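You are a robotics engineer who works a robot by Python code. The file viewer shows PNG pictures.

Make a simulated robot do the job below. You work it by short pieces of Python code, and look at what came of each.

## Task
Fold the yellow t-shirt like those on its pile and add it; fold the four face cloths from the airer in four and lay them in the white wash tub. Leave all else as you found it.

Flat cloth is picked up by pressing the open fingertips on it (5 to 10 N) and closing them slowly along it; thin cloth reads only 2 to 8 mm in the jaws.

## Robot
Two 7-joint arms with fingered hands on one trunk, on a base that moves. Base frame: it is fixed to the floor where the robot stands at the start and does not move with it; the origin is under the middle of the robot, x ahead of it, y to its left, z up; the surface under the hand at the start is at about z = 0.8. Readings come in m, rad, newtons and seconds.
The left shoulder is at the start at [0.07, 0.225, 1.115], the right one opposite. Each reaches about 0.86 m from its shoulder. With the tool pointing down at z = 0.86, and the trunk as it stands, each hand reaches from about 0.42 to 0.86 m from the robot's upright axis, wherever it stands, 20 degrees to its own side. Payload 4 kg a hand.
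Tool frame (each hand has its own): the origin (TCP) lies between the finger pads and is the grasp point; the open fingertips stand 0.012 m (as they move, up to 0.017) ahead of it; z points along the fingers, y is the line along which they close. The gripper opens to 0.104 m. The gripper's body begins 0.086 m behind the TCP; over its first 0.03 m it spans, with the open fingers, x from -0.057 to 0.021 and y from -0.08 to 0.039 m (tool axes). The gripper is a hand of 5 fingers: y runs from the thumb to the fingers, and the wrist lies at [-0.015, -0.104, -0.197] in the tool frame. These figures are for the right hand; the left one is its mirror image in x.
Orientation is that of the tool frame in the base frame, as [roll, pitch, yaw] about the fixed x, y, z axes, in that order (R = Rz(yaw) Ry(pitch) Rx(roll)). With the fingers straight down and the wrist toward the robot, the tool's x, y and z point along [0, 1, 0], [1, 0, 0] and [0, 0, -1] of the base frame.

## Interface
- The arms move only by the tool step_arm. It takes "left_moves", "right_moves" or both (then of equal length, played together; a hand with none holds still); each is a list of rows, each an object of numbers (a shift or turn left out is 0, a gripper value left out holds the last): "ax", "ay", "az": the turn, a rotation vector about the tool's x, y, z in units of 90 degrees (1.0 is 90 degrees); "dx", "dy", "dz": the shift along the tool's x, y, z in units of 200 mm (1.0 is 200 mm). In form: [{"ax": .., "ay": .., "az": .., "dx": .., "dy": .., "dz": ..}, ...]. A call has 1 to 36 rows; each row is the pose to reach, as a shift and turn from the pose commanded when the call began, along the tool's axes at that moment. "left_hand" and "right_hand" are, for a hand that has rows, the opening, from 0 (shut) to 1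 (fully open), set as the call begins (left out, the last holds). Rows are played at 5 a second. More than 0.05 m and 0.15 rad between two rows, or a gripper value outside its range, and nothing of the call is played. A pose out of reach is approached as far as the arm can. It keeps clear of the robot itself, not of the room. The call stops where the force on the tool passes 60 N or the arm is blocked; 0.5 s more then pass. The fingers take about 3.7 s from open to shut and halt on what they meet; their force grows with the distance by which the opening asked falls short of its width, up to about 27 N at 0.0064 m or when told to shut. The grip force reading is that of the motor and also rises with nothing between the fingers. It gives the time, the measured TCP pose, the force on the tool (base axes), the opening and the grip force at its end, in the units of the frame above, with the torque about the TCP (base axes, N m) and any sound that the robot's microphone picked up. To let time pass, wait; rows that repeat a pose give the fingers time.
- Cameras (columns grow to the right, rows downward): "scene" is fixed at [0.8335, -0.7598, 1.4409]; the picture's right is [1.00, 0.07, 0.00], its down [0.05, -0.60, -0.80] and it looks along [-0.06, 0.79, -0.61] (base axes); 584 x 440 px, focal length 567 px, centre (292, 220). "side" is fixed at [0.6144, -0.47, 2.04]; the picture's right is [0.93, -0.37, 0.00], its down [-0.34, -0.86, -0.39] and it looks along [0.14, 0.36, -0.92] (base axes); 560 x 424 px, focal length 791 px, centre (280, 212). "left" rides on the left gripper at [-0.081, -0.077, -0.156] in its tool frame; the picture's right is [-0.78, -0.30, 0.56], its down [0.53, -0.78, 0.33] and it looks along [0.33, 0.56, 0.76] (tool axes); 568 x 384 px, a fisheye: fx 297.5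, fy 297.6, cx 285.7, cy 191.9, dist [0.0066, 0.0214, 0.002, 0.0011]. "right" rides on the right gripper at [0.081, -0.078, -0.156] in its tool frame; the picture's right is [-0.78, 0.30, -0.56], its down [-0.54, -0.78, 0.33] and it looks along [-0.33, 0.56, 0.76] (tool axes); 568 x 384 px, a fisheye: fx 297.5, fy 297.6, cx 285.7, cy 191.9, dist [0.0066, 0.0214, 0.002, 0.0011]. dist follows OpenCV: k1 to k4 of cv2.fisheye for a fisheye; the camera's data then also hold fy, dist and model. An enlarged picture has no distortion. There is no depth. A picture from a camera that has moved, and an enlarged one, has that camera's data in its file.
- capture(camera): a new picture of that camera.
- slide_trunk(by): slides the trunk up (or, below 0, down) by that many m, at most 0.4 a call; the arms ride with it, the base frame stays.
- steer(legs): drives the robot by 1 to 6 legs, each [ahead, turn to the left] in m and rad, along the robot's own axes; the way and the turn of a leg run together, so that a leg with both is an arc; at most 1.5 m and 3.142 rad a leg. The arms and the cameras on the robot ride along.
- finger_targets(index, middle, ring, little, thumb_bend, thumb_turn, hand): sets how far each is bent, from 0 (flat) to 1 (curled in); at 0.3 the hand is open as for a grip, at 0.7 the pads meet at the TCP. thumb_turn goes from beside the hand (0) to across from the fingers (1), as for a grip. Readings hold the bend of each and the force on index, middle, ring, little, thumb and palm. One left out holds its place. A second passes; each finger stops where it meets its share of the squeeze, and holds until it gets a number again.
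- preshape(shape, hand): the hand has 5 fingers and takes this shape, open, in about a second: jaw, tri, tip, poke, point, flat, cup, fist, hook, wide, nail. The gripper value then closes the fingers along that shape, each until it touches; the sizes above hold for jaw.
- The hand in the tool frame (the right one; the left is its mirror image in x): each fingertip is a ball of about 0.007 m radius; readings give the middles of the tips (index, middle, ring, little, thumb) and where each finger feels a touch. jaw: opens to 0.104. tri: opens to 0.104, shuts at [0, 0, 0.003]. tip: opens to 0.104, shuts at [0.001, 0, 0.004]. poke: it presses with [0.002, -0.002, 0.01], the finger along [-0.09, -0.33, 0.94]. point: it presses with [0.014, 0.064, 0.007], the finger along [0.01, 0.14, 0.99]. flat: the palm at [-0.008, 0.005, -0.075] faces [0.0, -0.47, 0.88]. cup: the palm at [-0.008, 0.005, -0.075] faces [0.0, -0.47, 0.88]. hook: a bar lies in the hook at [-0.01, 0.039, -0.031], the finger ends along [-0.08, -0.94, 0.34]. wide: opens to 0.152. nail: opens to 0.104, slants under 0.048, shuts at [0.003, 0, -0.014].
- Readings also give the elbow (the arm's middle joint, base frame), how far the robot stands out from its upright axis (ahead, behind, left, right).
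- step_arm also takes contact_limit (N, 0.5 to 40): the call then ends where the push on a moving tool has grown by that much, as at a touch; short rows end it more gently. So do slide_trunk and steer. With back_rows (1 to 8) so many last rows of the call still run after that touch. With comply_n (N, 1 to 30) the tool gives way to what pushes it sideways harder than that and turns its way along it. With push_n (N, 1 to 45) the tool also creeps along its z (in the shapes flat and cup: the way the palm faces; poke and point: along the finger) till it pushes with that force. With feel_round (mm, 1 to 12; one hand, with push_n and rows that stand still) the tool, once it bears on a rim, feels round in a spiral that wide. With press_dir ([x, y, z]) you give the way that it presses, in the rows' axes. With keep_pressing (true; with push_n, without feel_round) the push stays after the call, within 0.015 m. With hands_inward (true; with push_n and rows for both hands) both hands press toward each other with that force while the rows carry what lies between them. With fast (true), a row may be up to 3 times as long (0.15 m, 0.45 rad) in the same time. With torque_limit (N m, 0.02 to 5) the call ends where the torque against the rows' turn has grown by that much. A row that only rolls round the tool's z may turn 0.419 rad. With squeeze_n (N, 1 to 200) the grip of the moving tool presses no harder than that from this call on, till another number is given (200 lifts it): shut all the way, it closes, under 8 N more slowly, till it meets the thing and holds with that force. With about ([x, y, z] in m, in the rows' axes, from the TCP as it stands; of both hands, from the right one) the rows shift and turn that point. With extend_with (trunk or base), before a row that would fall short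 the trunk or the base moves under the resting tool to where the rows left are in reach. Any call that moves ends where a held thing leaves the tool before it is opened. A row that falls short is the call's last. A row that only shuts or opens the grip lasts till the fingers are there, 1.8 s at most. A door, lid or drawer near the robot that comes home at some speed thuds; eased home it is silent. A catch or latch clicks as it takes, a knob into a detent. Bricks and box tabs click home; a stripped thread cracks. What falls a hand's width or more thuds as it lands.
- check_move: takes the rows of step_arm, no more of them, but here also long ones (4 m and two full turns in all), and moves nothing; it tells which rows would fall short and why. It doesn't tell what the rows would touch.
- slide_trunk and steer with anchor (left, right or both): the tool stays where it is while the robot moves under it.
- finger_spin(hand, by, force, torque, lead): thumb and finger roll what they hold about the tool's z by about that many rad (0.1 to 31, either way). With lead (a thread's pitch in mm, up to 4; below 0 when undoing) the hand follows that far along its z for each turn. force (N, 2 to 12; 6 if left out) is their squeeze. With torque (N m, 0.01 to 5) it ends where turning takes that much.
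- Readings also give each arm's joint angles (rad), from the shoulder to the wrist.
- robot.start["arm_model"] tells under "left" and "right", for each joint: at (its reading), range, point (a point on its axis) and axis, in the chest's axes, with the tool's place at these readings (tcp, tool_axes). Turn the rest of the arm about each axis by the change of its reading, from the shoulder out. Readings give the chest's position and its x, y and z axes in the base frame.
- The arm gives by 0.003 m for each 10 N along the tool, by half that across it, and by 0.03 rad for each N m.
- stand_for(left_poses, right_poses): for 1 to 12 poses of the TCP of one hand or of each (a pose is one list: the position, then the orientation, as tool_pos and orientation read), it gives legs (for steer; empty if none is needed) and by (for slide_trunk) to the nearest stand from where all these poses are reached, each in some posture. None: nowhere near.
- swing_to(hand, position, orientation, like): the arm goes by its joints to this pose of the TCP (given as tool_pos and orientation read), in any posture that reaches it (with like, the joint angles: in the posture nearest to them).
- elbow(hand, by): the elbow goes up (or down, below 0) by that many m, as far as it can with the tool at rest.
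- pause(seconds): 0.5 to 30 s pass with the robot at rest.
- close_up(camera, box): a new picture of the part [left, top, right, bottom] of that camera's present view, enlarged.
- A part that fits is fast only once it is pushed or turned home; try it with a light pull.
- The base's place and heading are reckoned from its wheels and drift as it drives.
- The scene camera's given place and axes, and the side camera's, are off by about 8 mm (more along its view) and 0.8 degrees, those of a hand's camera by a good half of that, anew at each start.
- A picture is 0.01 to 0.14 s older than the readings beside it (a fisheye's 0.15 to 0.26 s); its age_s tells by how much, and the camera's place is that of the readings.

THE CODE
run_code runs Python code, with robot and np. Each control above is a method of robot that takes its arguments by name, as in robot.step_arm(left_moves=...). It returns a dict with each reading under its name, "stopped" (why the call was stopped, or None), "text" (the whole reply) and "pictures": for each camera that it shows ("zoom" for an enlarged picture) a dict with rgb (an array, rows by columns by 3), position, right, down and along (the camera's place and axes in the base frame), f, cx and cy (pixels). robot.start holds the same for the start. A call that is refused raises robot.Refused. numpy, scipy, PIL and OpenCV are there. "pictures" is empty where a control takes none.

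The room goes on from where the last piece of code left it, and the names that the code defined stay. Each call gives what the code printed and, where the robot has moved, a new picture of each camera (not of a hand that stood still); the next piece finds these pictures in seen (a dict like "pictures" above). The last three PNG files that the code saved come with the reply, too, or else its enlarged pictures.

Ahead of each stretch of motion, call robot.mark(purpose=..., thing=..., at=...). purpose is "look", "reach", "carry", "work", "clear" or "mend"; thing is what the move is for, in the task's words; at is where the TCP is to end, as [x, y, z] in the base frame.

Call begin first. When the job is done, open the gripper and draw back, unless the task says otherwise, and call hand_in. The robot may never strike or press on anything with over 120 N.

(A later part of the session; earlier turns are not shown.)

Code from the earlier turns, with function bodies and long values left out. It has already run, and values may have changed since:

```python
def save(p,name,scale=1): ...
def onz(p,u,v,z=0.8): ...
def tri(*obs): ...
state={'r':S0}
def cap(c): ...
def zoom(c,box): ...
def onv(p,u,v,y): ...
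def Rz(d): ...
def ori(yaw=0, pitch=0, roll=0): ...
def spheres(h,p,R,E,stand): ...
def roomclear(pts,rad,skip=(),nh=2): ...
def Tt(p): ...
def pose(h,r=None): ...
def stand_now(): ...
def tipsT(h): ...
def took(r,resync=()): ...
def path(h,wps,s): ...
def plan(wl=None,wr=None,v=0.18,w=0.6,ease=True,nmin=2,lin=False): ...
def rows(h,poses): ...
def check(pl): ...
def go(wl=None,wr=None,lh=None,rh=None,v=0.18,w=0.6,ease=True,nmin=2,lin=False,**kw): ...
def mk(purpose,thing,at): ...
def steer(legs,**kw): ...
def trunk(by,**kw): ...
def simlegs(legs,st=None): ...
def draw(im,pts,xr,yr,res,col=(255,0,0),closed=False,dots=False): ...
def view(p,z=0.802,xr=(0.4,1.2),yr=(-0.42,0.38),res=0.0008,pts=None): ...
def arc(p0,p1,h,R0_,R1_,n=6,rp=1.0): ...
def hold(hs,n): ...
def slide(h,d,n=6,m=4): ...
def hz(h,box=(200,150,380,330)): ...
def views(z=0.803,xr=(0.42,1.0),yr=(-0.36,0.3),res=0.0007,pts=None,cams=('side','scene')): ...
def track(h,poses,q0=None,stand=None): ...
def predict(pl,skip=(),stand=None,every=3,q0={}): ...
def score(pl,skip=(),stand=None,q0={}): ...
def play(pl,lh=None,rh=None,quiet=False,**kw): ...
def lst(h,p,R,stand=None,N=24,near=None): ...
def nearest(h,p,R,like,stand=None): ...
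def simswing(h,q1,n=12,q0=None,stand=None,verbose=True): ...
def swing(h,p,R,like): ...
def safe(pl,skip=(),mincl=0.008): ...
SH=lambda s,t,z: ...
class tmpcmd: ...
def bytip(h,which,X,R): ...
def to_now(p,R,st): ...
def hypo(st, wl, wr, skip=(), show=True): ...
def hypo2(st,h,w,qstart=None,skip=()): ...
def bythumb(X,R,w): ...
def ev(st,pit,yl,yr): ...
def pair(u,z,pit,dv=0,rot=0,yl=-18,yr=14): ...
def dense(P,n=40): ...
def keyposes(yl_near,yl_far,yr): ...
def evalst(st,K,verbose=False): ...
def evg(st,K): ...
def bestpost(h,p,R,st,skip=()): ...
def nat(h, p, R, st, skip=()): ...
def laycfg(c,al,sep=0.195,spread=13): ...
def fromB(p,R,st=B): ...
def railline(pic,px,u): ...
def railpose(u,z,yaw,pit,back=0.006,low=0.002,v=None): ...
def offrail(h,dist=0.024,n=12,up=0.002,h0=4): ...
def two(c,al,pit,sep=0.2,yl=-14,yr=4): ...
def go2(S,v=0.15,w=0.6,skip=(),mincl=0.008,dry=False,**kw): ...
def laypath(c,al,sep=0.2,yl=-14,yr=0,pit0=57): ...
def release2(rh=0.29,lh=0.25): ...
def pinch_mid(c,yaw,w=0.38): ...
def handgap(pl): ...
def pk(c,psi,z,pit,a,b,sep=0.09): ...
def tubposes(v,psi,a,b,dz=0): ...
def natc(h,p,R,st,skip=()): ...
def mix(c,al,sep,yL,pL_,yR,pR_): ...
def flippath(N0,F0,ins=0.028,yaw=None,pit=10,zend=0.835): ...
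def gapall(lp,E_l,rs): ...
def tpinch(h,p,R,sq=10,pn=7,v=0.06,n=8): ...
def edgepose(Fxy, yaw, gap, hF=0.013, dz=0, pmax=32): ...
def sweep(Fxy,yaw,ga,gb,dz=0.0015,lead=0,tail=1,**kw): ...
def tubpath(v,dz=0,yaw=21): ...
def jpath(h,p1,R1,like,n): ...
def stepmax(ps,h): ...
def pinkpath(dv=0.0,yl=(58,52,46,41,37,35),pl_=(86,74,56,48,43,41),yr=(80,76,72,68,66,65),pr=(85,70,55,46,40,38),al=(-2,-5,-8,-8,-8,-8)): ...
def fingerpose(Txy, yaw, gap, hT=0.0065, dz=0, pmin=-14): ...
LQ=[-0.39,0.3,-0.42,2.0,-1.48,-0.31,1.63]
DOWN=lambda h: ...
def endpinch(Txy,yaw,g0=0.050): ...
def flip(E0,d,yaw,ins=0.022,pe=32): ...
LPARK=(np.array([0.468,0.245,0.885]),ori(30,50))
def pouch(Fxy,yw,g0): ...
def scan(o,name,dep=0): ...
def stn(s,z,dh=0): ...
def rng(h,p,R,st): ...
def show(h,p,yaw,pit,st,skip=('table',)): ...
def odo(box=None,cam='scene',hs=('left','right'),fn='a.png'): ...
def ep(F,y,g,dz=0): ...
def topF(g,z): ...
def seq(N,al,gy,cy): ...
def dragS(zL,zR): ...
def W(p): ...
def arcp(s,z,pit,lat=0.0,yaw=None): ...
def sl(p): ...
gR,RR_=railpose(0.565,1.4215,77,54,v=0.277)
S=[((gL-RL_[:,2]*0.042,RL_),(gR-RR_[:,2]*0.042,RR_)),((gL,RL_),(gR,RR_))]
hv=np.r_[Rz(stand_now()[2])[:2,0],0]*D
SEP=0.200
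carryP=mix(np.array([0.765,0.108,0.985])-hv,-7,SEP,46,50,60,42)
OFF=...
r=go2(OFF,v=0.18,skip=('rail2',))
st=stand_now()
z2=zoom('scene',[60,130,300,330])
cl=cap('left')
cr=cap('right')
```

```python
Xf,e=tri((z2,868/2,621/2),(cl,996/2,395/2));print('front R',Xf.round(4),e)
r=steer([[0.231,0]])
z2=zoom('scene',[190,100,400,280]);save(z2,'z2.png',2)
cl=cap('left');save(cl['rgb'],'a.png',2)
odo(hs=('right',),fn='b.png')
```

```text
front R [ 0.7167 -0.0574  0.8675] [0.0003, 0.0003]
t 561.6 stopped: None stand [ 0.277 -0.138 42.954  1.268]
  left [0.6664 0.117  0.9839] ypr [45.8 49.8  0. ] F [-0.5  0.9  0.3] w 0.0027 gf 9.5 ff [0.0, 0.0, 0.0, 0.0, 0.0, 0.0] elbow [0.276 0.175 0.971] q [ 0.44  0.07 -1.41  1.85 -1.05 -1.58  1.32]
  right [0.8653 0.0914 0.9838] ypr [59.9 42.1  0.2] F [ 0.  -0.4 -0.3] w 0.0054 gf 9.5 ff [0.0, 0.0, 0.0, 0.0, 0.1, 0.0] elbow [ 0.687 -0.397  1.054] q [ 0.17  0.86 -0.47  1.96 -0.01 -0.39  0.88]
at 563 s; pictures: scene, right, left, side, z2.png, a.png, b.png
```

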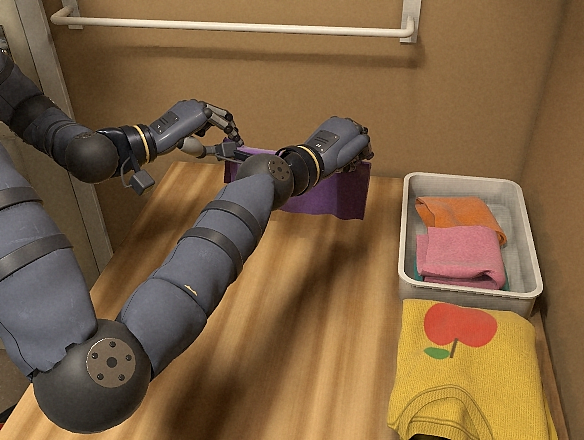

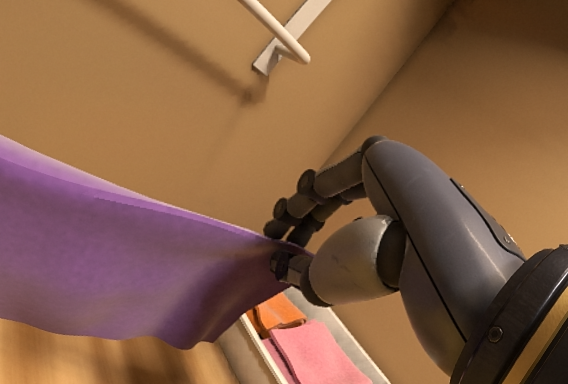

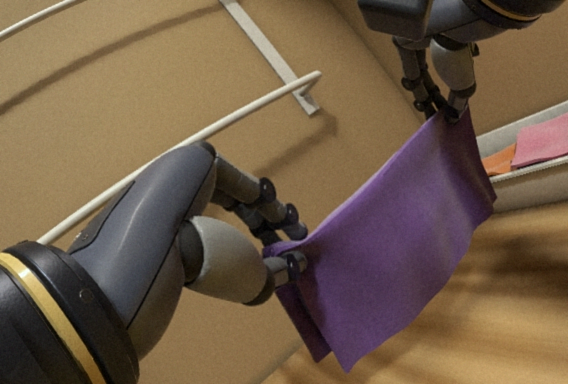

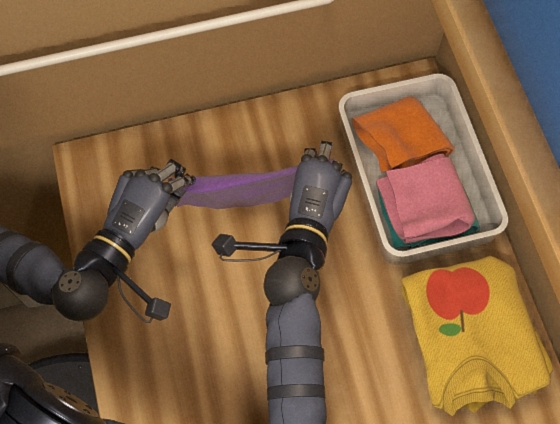

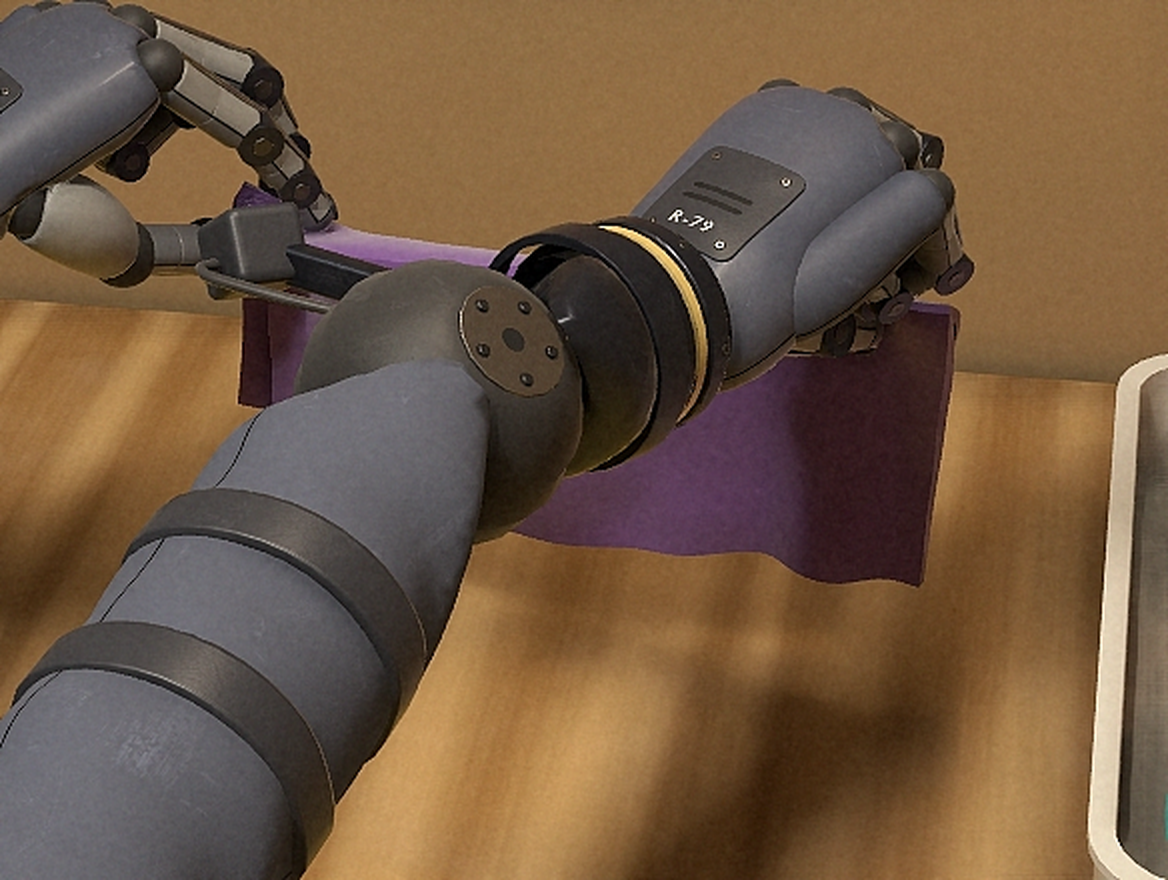

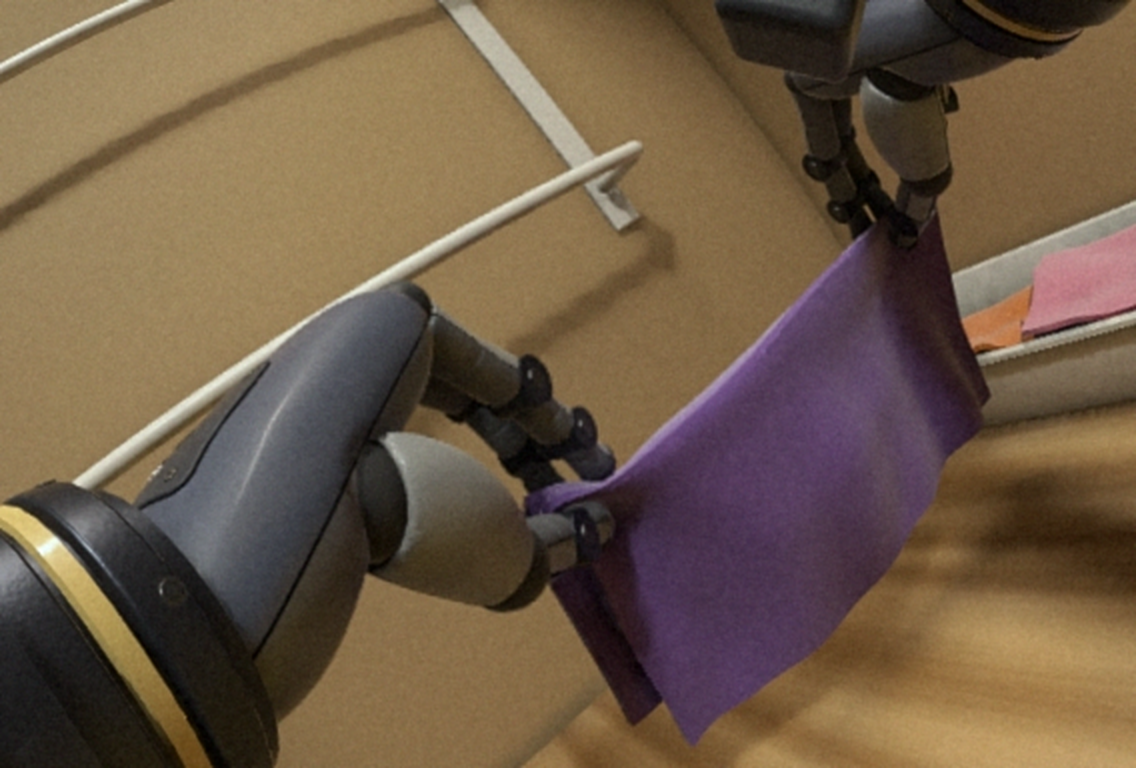

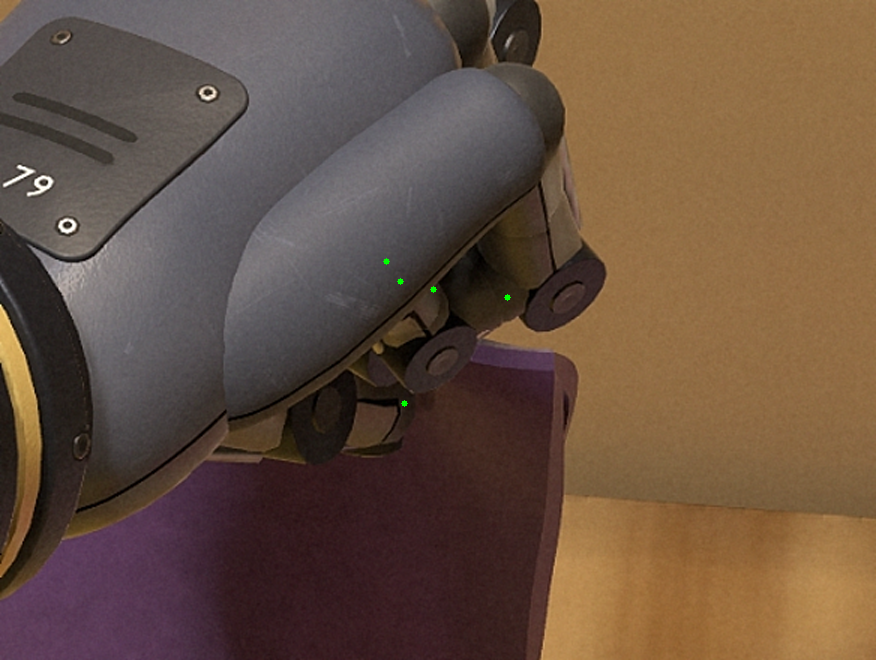

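```python
Xb,e=tri((z2,239/2,404/2),(cl,634/2,724/2));print('back L',Xb.round(4),e)
Xf,e=tri((z2,921/2,586/2),(cl,989/2,398/2));print('front R',Xf.round(4),e)
for dv in (0.008,0.015,0.022): print('front L',onv(cl,695/2,745/2,Xb[1]-dv).round(4))
for yl,plf in (((44,41,37,35),(48,46,43,41)),((44,40,36,34),(46,42,38,34))):
    C=[(0.765,0.103,0.935),(0.760,0.058,0.875),(0.755,0.013,0.837),(0.751,-0.018,0.822)]
    LAY=[mix(c,-7,SEP,y1,p1,y2,p2) for c,y1,p1,y2,p2 in zip(C,yl,plf,(61,62,63,63),(42,40,37,34))]
    pl=plan([a for a,b in LAY],[b for a,b in LAY],v=0.10);print(handgap(pl),score(pl,('table',)),score(pl)['left'][0]);print(robot.check_move(left_moves=rows('left',pl['left']),right_moves=rows('right',pl['right']))['text'].split('\n')[0][:150])
```

```text
back L [0.6344 0.1379 0.8923] [0.0009, 0.0009]
front R [0.885  0.1009 0.8662] [0.0013, 0.0013]
front L [0.6455 0.1299 0.8699]
front L [0.644  0.1229 0.8755]
front L [0.6425 0.1159 0.8812]
0.07 {'left': ((0.062, 'handle5'), 'err 0.000', 'dq 0.05', 'lim 0.36', array([0.26, 0.11, 0.95]), array([ 0.27, -0.04, -1.6 ,  1.44, -1.1 , -1.42,  1.64])), 'right': ((0.036, 'scoop5'), 'err 0.000', 'dq 0.05', 'lim 0.57', array([ 0.62, -0.46,  1.05]), array([-0.23,  0.86, -0.3 ,  1.7 , -0.14,  0.04,  0.87]))} (0.045, 'table14')
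every row is in reach
0.07 {'left': ((0.063, 'handle5'), 'err 0.000', 'dq 0.04', 'lim 0.37', array([0.26, 0.11, 0.95]), array([ 0.27, -0.03, -1.55,  1.52, -0.96, -1.39,  1.53])), 'right': ((0.036, 'scoop5'), 'err 0.000', 'dq 0.05', 'lim 0.57', array([ 0.62, -0.46,  1.05]), array([-0.23,  0.86, -0.3 ,  1.7 , -0.14,  0.04,  0.87]))} (0.056, 'table14')
every row is in reach
at 564 s; pictures: scene, side
```

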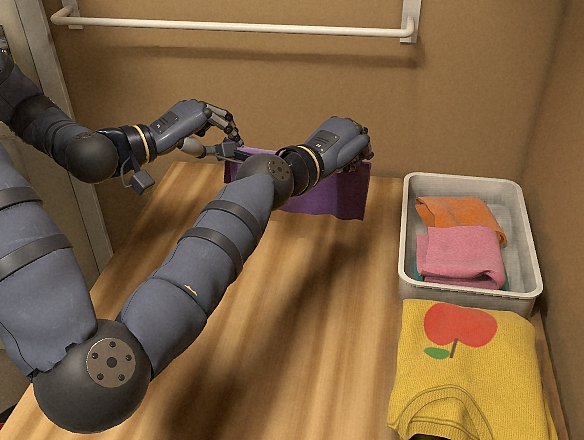

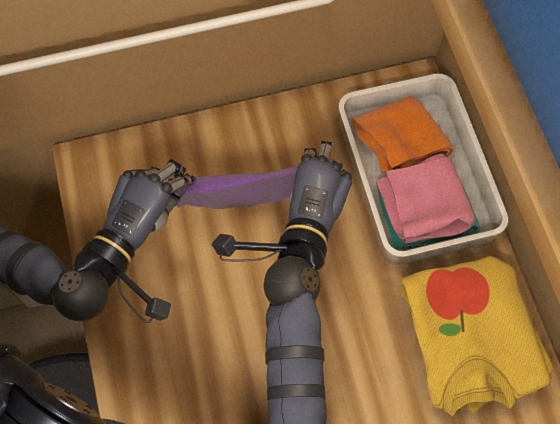

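```python
C=[(0.766,0.112,0.930),(0.763,0.072,0.875),(0.760,0.026,0.838),(0.758,-0.008,0.823)]
LAY=[mix(c,a1,SEP,y1,p1,y2,p2) for c,a1,y1,p1,y2,p2 in zip(C,(-2,0,0,0),(46,43,41,40),(46,41,36,32),(61,62,62,62),(39,35,30,26))]
go2(LAY,v=0.10,dry=True,skip=('table',))
pl=plan([a for a,b in LAY],[b for a,b in LAY],v=0.10);print(handgap(pl),score(pl))
```

```text
rows 13 camgap 0.122 sep 0.200..0.200
left 2 [0.666 0.116 0.947] elbow [0.27 0.17 0.97] q [ 0.41  0.08 -1.41  1.77 -1.04 -1.55  1.39] err 0.0 0.0 (0.069, 'handle4')
left 5 [0.664 0.092 0.894] elbow [0.26 0.15 0.96] q [ 0.36  0.05 -1.44  1.66 -1.02 -1.5   1.47] err 0.0 0.0 (0.079, 'handle4')
left 8 [0.661 0.044 0.85 ] elbow [0.27 0.12 0.95] q [ 0.31 -0.02 -1.49  1.55 -1.   -1.48  1.52] err 0.0 0.0 (0.103, 'handle4')
left 11 [ 0.658 -0.004  0.824] elbow [0.27 0.09 0.95] q [ 0.26 -0.1  -1.51  1.46 -0.96 -1.47  1.53] err 0.0 0.0 (0.128, 'handle3')
left 12 [ 0.658 -0.008  0.823] elbow [0.27 0.09 0.95] q [ 0.25 -0.11 -1.51  1.45 -0.96 -1.47  1.53] err 0.0 0.0 (0.129, 'handle3')
right 2 [0.866 0.107 0.947] elbow [ 0.69 -0.38  1.04] q [ 0.21  0.8  -0.54  1.85 -0.02 -0.35  0.85] err 0.0 0.0 (0.078, 'counter5')
right 5 [0.864 0.09  0.894] elbow [ 0.68 -0.38  1.04] q [ 0.17  0.8  -0.56  1.76 -0.03 -0.27  0.84] err 0.0 0.0 (0.072, 'scoop5')
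right 8 [0.861 0.044 0.85 ] elbow [ 0.67 -0.41  1.05] q [ 0.08  0.86 -0.56  1.72 -0.03 -0.2   0.85] err 0.0 0.0 (0.062, 'scoop5')
right 11 [ 0.858 -0.004  0.824] elbow [ 0.68 -0.44  1.07] q [ 0.01  0.97 -0.57  1.73  0.01 -0.18  0.88] err 0.0 0.0 (0.052, 'pile15')
right 12 [ 0.858 -0.008  0.823] elbow [ 0.68 -0.44  1.07] q [ 0.    0.98 -0.57  1.73  0.02 -0.18  0.88] err 0.0 0.0 (0.05, 'pile15')
every row is in reach
0.061 {'left': ((0.06, 'table15'), 'err 0.000', 'dq 0.04', 'lim 0.29', array([0.27, 0.09, 0.95]), array([ 0.25, -0.11, -1.51,  1.45, -0.96, -1.47,  1.53])), 'right': ((0.05, 'pile15'), 'err 0.000', 'dq 0.06', 'lim 0.57', array([ 0.68, -0.44,  1.07]), array([ 0.  ,  0.98, -0.57,  1.73,  0.02, -0.18,  0.88]))}
at 564 s; pictures: scene, side
```

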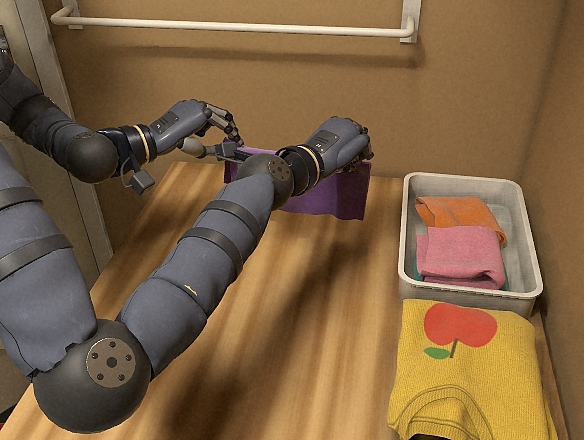

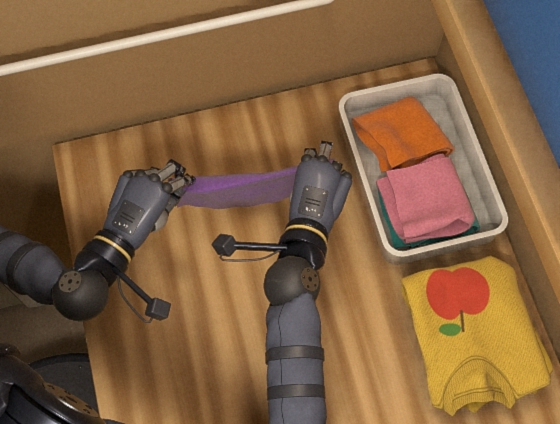

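```python
mk('work','purple face cloth',LAY[-1][1][0])
r=go2(LAY,v=0.10,skip=('table',))
a=zoom('side',[150,140,390,340]);save(a,'a.png',2)
z2=zoom('scene',[190,190,400,330]);save(z2,'z2.png',2)
cl=cap('left');save(cl['rgb'],'b.png',2)
```

```text
rows 13 camgap 0.122 sep 0.200..0.200
{'left': ((0.069, 'handle4'), 'err 0.000', 'dq 0.04', 'lim 0.29', array([0.27, 0.09, 0.95]), array([ 0.25, -0.11, -1.51,  1.45, -0.96, -1.47,  1.53])), 'right': ((0.05, 'pile15'), 'err 0.000', 'dq 0.06', 'lim 0.57', array([ 0.68, -0.44,  1.07]), array([ 0.  ,  0.98, -0.57,  1.73,  0.02, -0.18,  0.88]))}
t 566.7 stopped: None stand [ 0.276 -0.139 42.954  1.268]
  left [ 0.657  -0.0086  0.8231] ypr [40.2 32.1  0.1] F [-0.2  2.4  0.9] w 0.0027 gf 10.5 ff [0.0, 0.0, 0.0, 0.1, 0.1, 0.0] elbow [0.27  0.087 0.953] q [ 0.25 -0.11 -1.5   1.45 -0.96 -1.46  1.52]
  right [ 0.8569 -0.0091  0.8238] ypr [61.8 26.2  0. ] F [ 0.3 -1.   0.1] w 0.0044 gf 10.4 ff [0.0, 0.0, 0.0, 0.0, 0.0, 0.0] elbow [ 0.673 -0.44   1.073] q [-0.01  0.97 -0.55  1.74  0.04 -0.18  0.86]
  extra {"left joints allow a turn about the tool's z of": [2.967, 0.0], "right joints allow a turn about the tool's z of": [1.571, -4.887]}
at 567 s; pictures: scene, right, left, side, a.png, z2.png, b.png
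```

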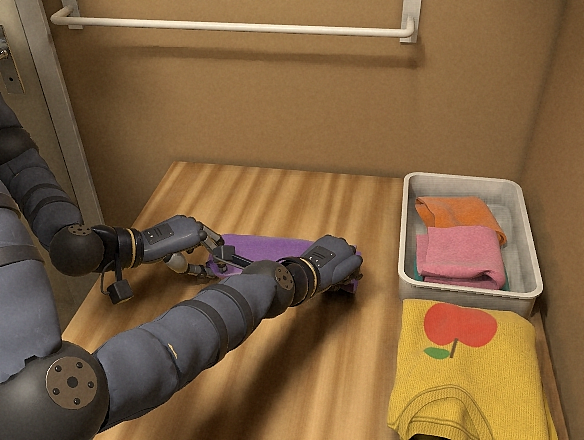

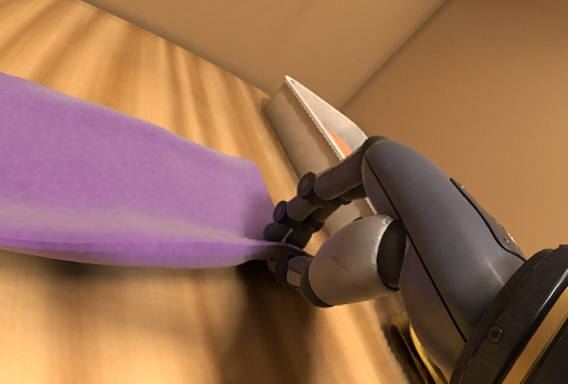

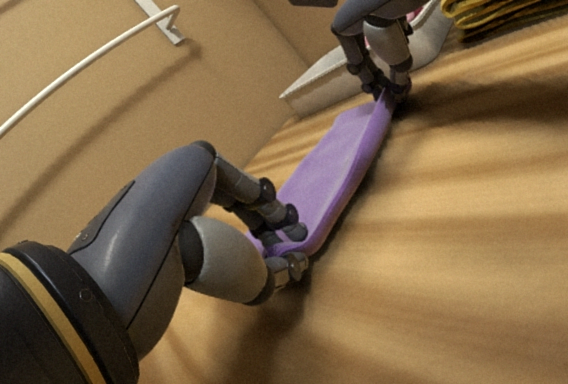

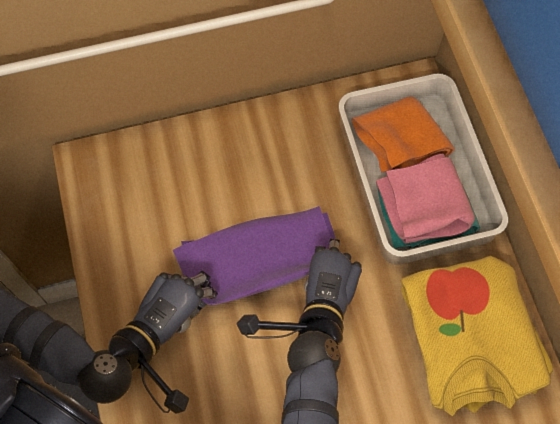

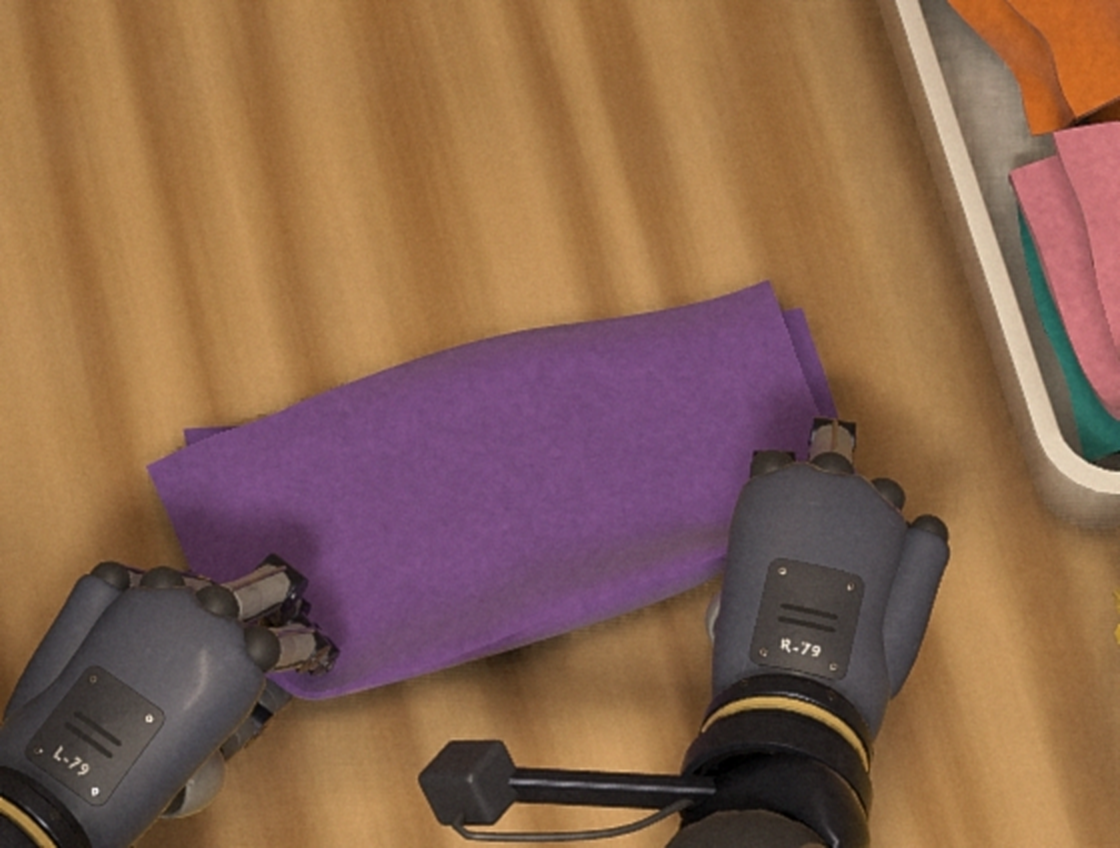

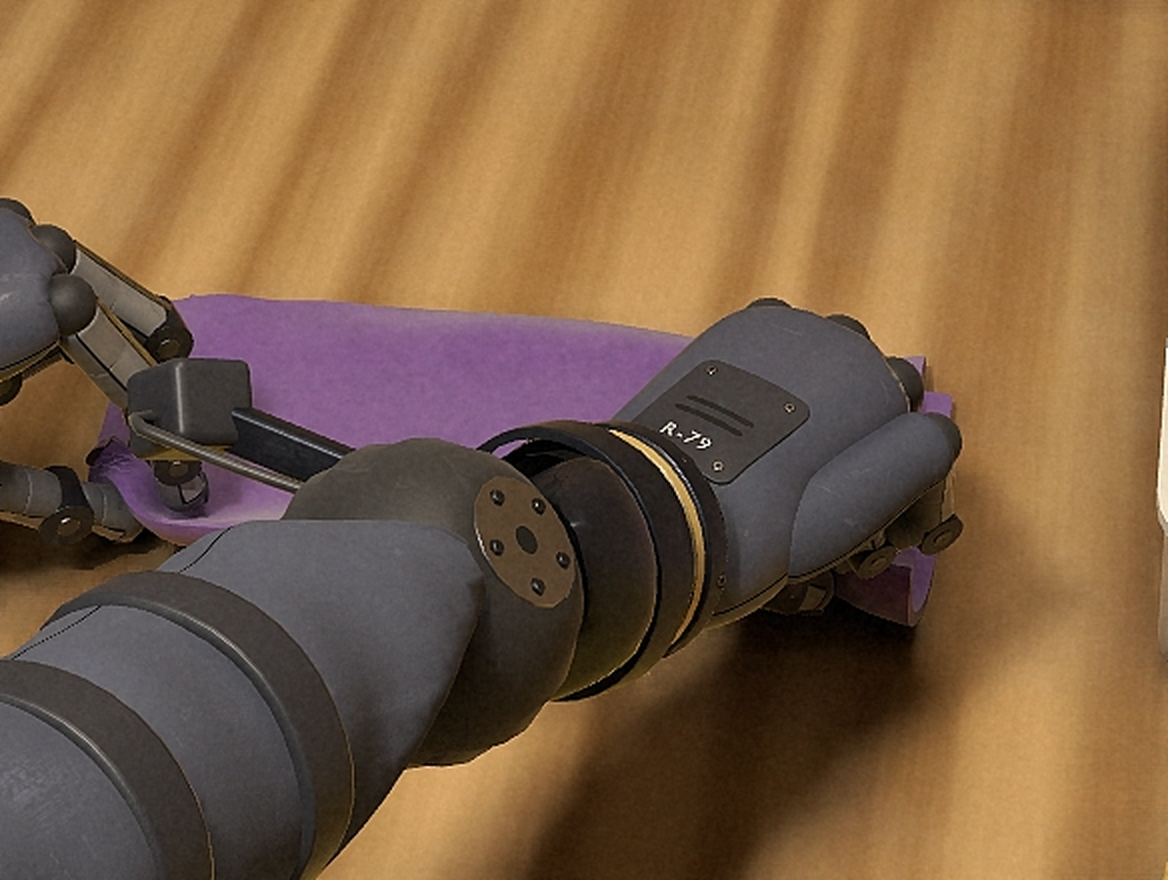

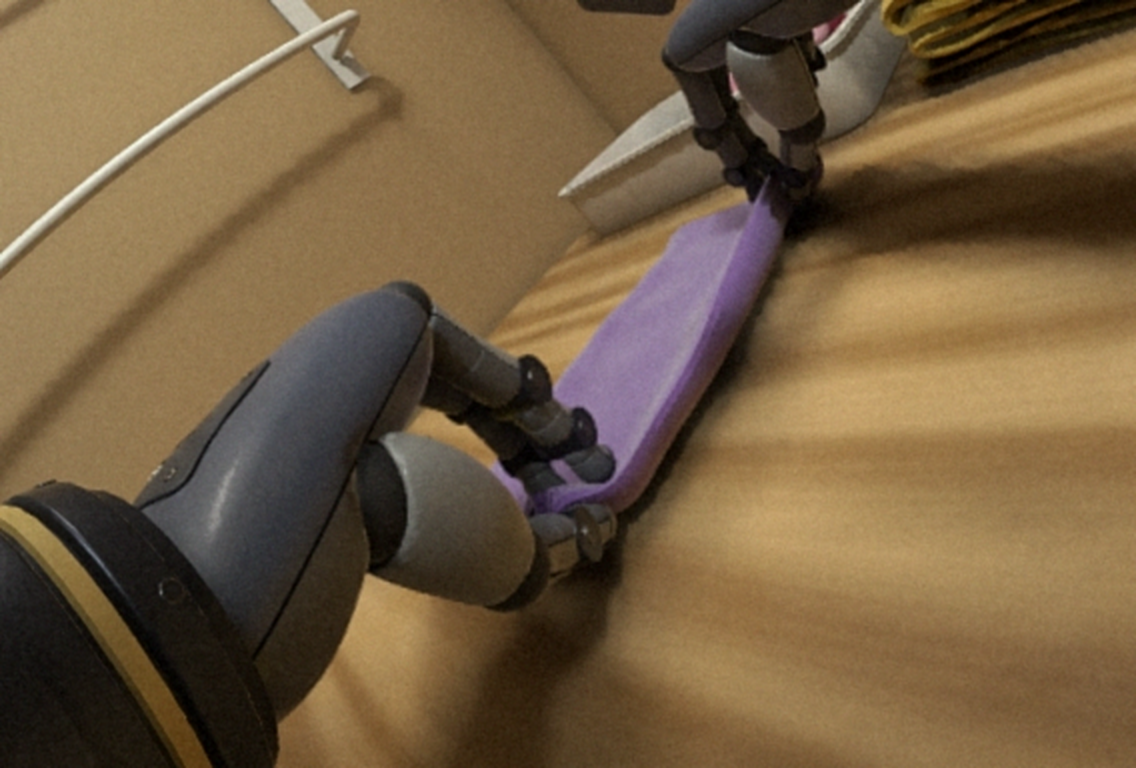

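```python
pL_,RL_=pose('left');pR_,RR_=pose('right')
mk('clear','purple face cloth',pR_+[0,0.0,0.06])
r=release2()
pL_,RL_=pose('left');pR_,RR_=pose('right')
S=[((pL_+[-0.004,-0.008,0.012],RL_),(pR_+[-0.002,-0.010,0.012],RR_)),((np.array([0.645,0.015,0.885]),ori(40,33)),(np.array([0.862,0.0,0.872]),ori(54,18)))]
r=go2(S,v=0.09,skip=('table',))
q1,E1=nearest('left',*LPARK,LQ);print(q1.round(2),E1.round(2));print(simswing('left',q1,6))
a=zoom('side',[150,160,370,340]);save(a,'a.png',2)
z2=zoom('scene',[190,190,400,330]);save(z2,'z2.png',2)
cl=cap('left');save(cl['rgb'],'b.png',2)
```

```text
rows 5 camgap 0.146 sep 0.200..0.218
{'left': ((0.112, 'handle4'), 'err 0.000', 'dq 0.08', 'lim 0.29', array([0.26, 0.11, 0.95]), array([ 0.27, -0.04, -1.47,  1.71, -0.94, -1.55,  1.35])), 'right': ((0.053, 'pile15'), 'err 0.000', 'dq 0.13', 'lim 0.60', array([ 0.71, -0.43,  1.1 ]), array([ 0.18,  1.06, -0.66,  1.91,  0.24, -0.57,  0.87]))}
t 569.5 stopped: None stand [ 0.276 -0.139 42.954  1.269]
  left [0.6447 0.0149 0.8848] ypr [40.  33.2 -0.1] F [0.3 1.3 0.3] w 0.0273 gf 0.1 ff [0.0, 0.0, 0.1, 0.0, 0.0, 0.0] elbow [0.267 0.12  0.955] q [ 0.31 -0.03 -1.5   1.71 -0.91 -1.57  1.38]
  right [8.620e-01 6.000e-04 8.716e-01] ypr [54.1 18.   0. ] F [-0.3 -0.1 -2.9] w 0.0322 gf 0.1 ff [0.1, 0.1, 0.0, 0.1, 0.1, 0.0] elbow [ 0.708 -0.43   1.104] q [ 0.19  1.07 -0.68  1.91  0.23 -0.56  0.89]
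  extra {"left joints allow a turn about the tool's z of": [3.316, -0.175], "right joints allow a turn about the tool's z of": [2.269, -0.349]}
[-0.5   0.54 -0.45  2.08 -1.66 -0.42  1.91] [-0.03  0.11  1.01]
0.0 [0.644 0.015 0.884] cam [ 0.58 -0.14  0.97] E [0.27 0.12 0.96] (0.084, 'table18')
0.17 [0.638 0.058 0.882] cam [ 0.57 -0.1   0.97] E [0.22 0.12 0.94] (0.079, 'table18')
0.33 [0.619 0.107 0.879] cam [ 0.55 -0.05  0.97] E [0.16 0.11 0.94] (0.073, 'table18')
0.5 [0.588 0.156 0.879] cam [ 0.51 -0.    0.96] E [0.11 0.11 0.95] (0.067, 'table18')
0.67 [0.55  0.197 0.88 ] cam [0.47 0.03 0.94] E [0.06 0.11 0.96] (0.064, 'table18')
0.83 [0.509 0.227 0.883] cam [0.42 0.07 0.93] E [0.01 0.11 0.98] (0.064, 'table18')
1.0 [0.468 0.245 0.885] cam [0.36 0.09 0.93] E [-0.03  0.11  1.01] (0.057, 'wall17')
(0.057, 'wall17')
at 569 s; pictures: scene, right, left, side, a.png, z2.png, b.png
```

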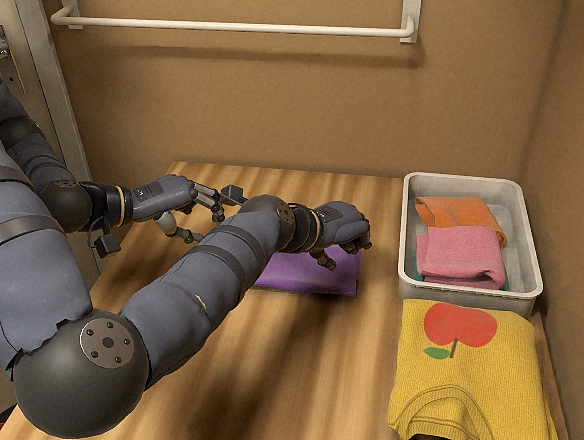

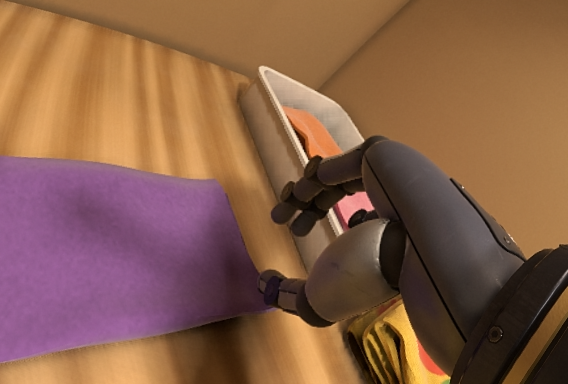

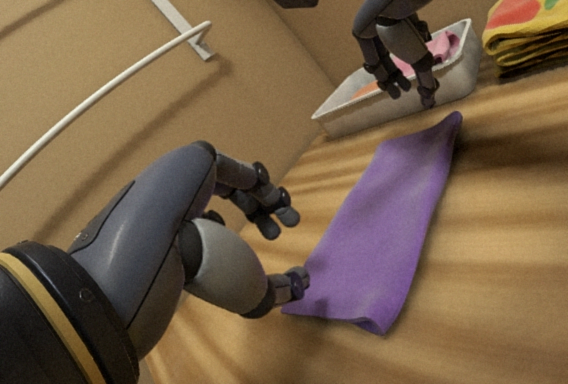

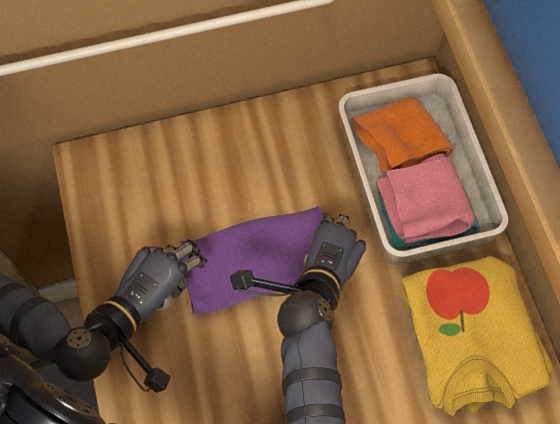

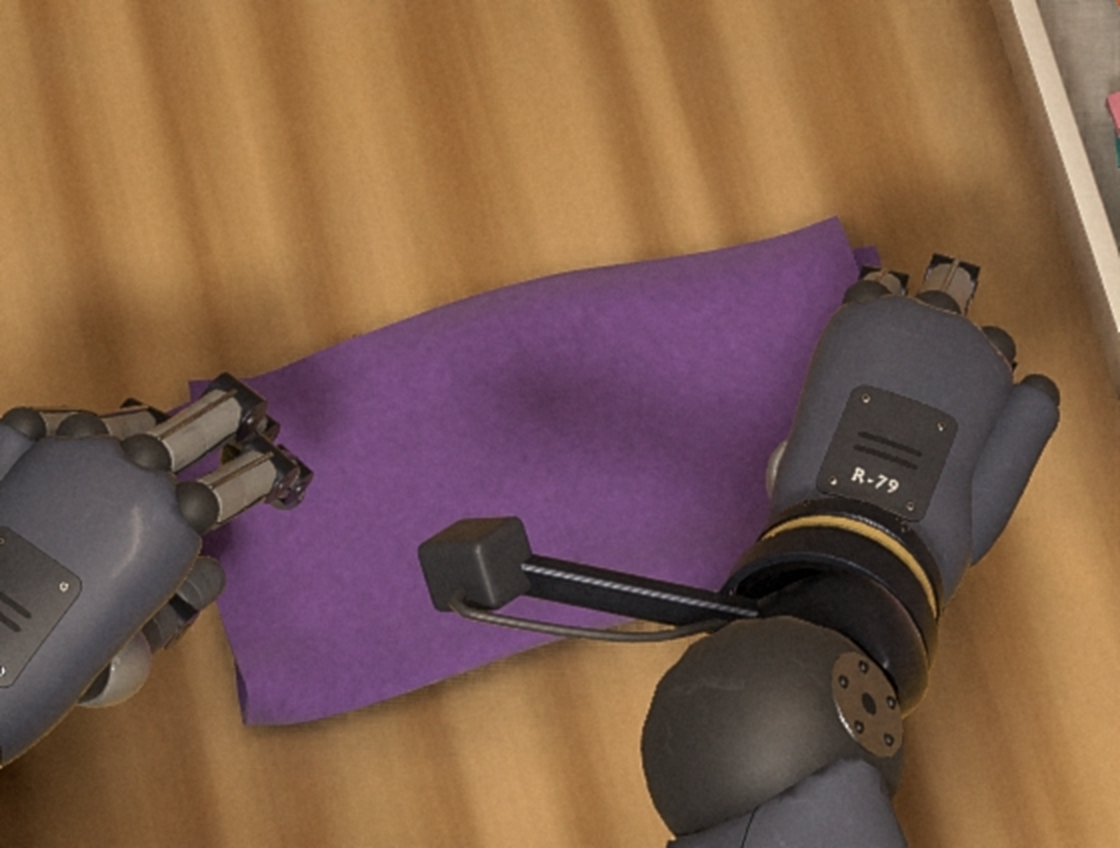

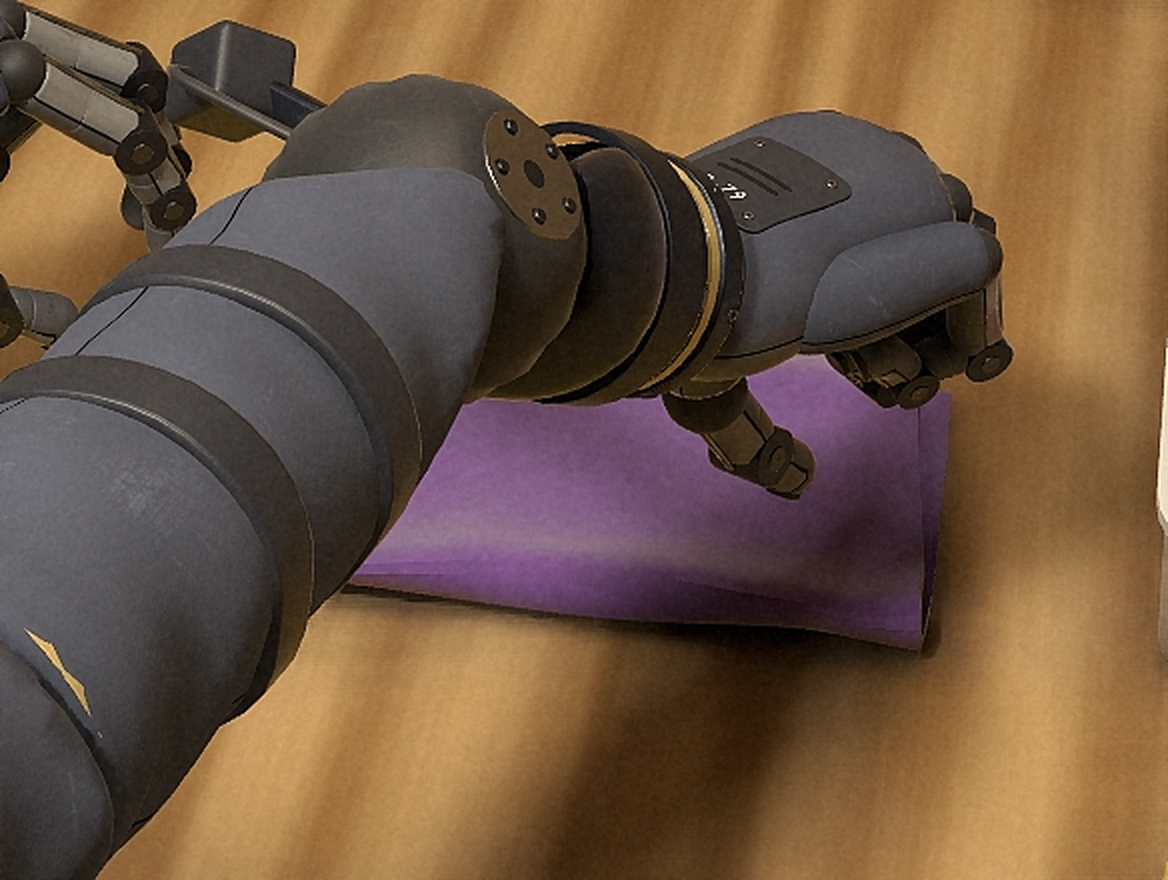

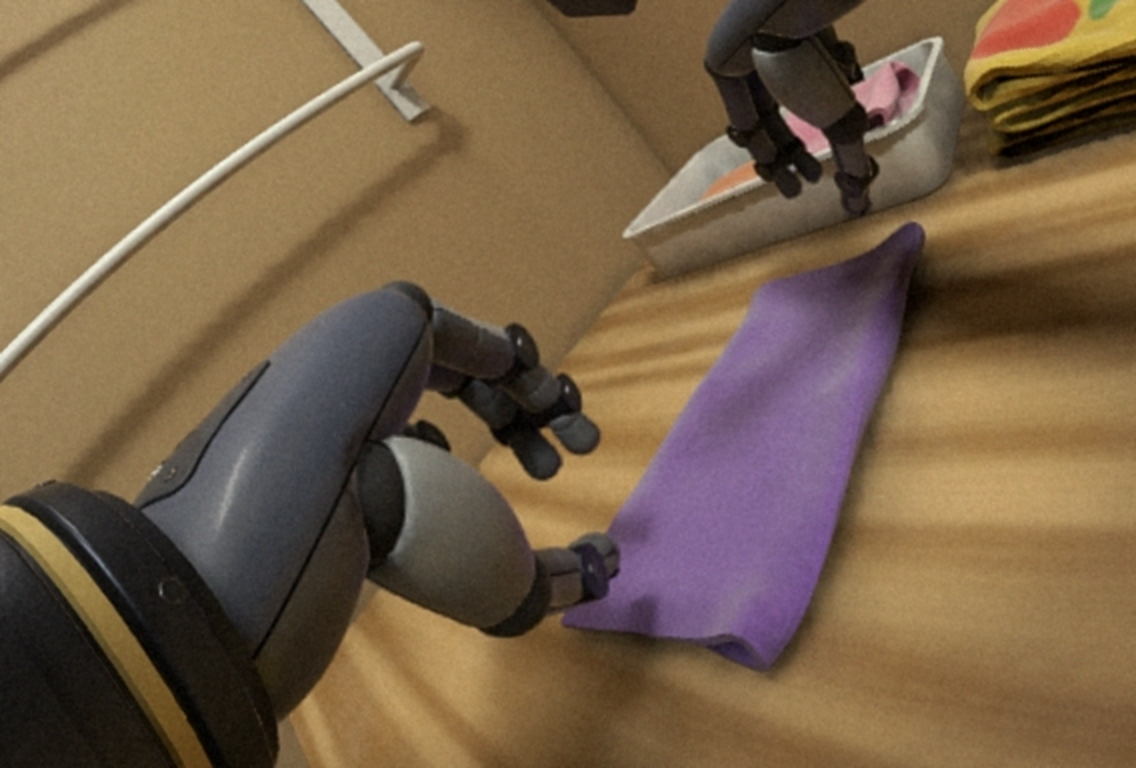

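```python
TLp=onz(cl,562/2,625/2,0.805);FNp=onz(a,245/2,723/2,0.806);BLp=onz(a,190/2,381/2,0.803);TRp=onz(a,835/2,217/2,0.806);BRp=onz(a,876/2,247/2,0.803);FFp,e=tri((z2,921/2,640/2),(cl,920/2,235/2))
print('TL',TLp.round(4),'BL',BLp.round(4),'FN',FNp.round(4),onz(cl,765/2,670/2,0.803).round(4),'TR',TRp.round(4),'BR',BRp.round(4),onz(z2,951/2,394/2,0.8035).round(4),'FF',FFp.round(4),e)
print('far edge',onz(z2,940/2,520/2,0.8035).round(4),onz(z2,920/2,500/2,0.808).round(4))
mk('clear','purple face cloth',LPARK[0])
r=swing('left',*LPARK,q1)
```

```text
TL [0.6221 0.093  0.805 ] BL [0.636  0.1015 0.803 ] FN [ 0.6275 -0.0262  0.806 ] [ 0.6319 -0.023   0.803 ] TR [0.8733 0.1018 0.806 ] BR [0.8847 0.088  0.803 ] [0.8842 0.0897 0.8035] FF [ 0.8843 -0.0267  0.813 ] [0.0014, 0.0014]
far edge [0.8853 0.0317 0.8035] [0.8789 0.0346 0.808 ]
t 571.7 stopped: None stand [ 0.275 -0.139 42.954  1.268]
  left [0.4672 0.2449 0.8846] ypr [30.  50.  -0.1] F [-1.2  1.9  2.2] w 0.0273 gf 0.0 ff [0.0, 0.0, 0.1, 0.1, 0.0, 0.1] elbow [-0.028  0.11   1.008] q [-0.5   0.55 -0.45  2.08 -1.66 -0.42  1.91]
at 572 s; pictures: scene, left, side
```

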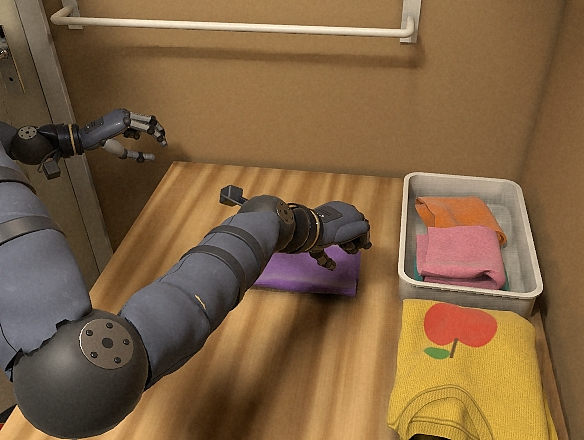

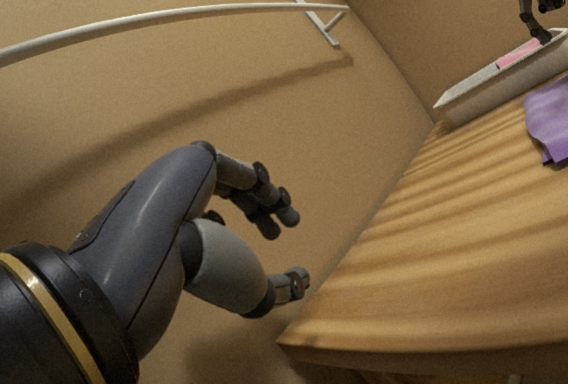

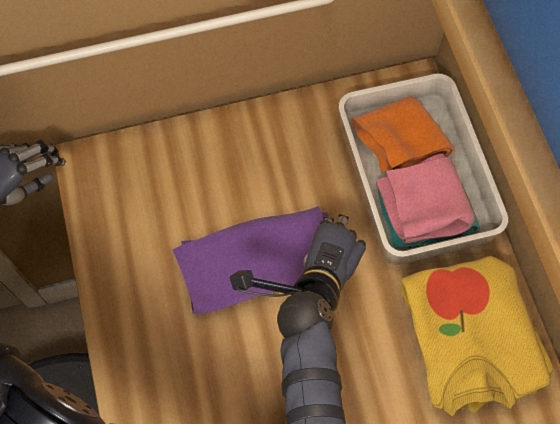

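```python
al=0.0;a_=Rz(al)[:,0];n_=Rz(al)[:,1]
Nc=np.array([0.628,0.036,0]);Fc=np.array([0.884,0.034,0])
Txy=Fc-a_*0.038
hov=fingerpose(Txy,al,0.050,dz=0.022)
mk('reach','purple face cloth',fingerpose(Txy,al,0.02)[0])
PL=plan(None,[(np.array([0.868,0.024,0.866]),ori(22,4)),hov],v=0.12,w=0.7)
predict(PL,skip=('table',))
r=play(safe(PL,skip=('table',)),rh=(0.050-0.0155)/0.104)
rr=cap('right');save(rr,'r.png',2)
z2=zoom('scene',[300,220,400,310]);save(z2,'z2.png',2)
print(tipsT('right').round(4))
```

```text
right 2 [0.864 0.011 0.871] elbow [ 0.71 -0.4   1.07] q [ 0.25  0.94 -0.66  1.92  0.22 -0.88  0.97] err 0.0 0.0 (0.082, 'tub15')
right 5 [0.868 0.025 0.865] elbow [ 0.7  -0.33  1.04] q [ 0.38  0.72 -0.65  1.83  0.18 -1.34  1.1 ] err 0.0 0.0 (0.072, 'tub15')
right 8 [0.871 0.034 0.839] elbow [ 0.69 -0.28  1.02] q [ 0.46  0.56 -0.62  1.64  0.17 -1.54  1.26] err 0.0 0.0 (0.044, 'tub15')
right 9 [0.871 0.034 0.837] elbow [ 0.69 -0.28  1.02] q [ 0.46  0.54 -0.62  1.63  0.17 -1.55  1.27] err 0.0 0.0 (0.042, 'tub15')
{'right': ((0.042, 'tub15'), 'err 0.000', 'dq 0.18', 'lim 0.46', array([ 0.69, -0.28,  1.02]), array([ 0.46,  0.54, -0.62,  1.63,  0.17, -1.55,  1.27]))}
t 574.0 stopped: None stand [ 0.276 -0.138 42.954  1.268]
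  right [0.8718 0.0346 0.8377] ypr [-0.3 -5.7  0.1] F [-1.3 -0.9 -0.1] w 0.0354 gf 0.0 ff [0.0, 0.0, 0.1, 0.1, 0.1, 0.0] elbow [ 0.694 -0.275  1.017] q [ 0.46  0.54 -0.61  1.62  0.17 -1.56  1.28]
  extra {"right joints allow a turn about the tool's z of": [2.094, -2.967]}
[[ 0.8956  0.0435  0.8317]
 [ 0.896   0.0254  0.8313]
 [ 0.8709  0.0096  0.8932]
 [ 0.8702 -0.0019  0.9001]
 [ 0.8468  0.0349  0.8367]]
at 574 s; pictures: scene, right, side, r.png, z2.png
```

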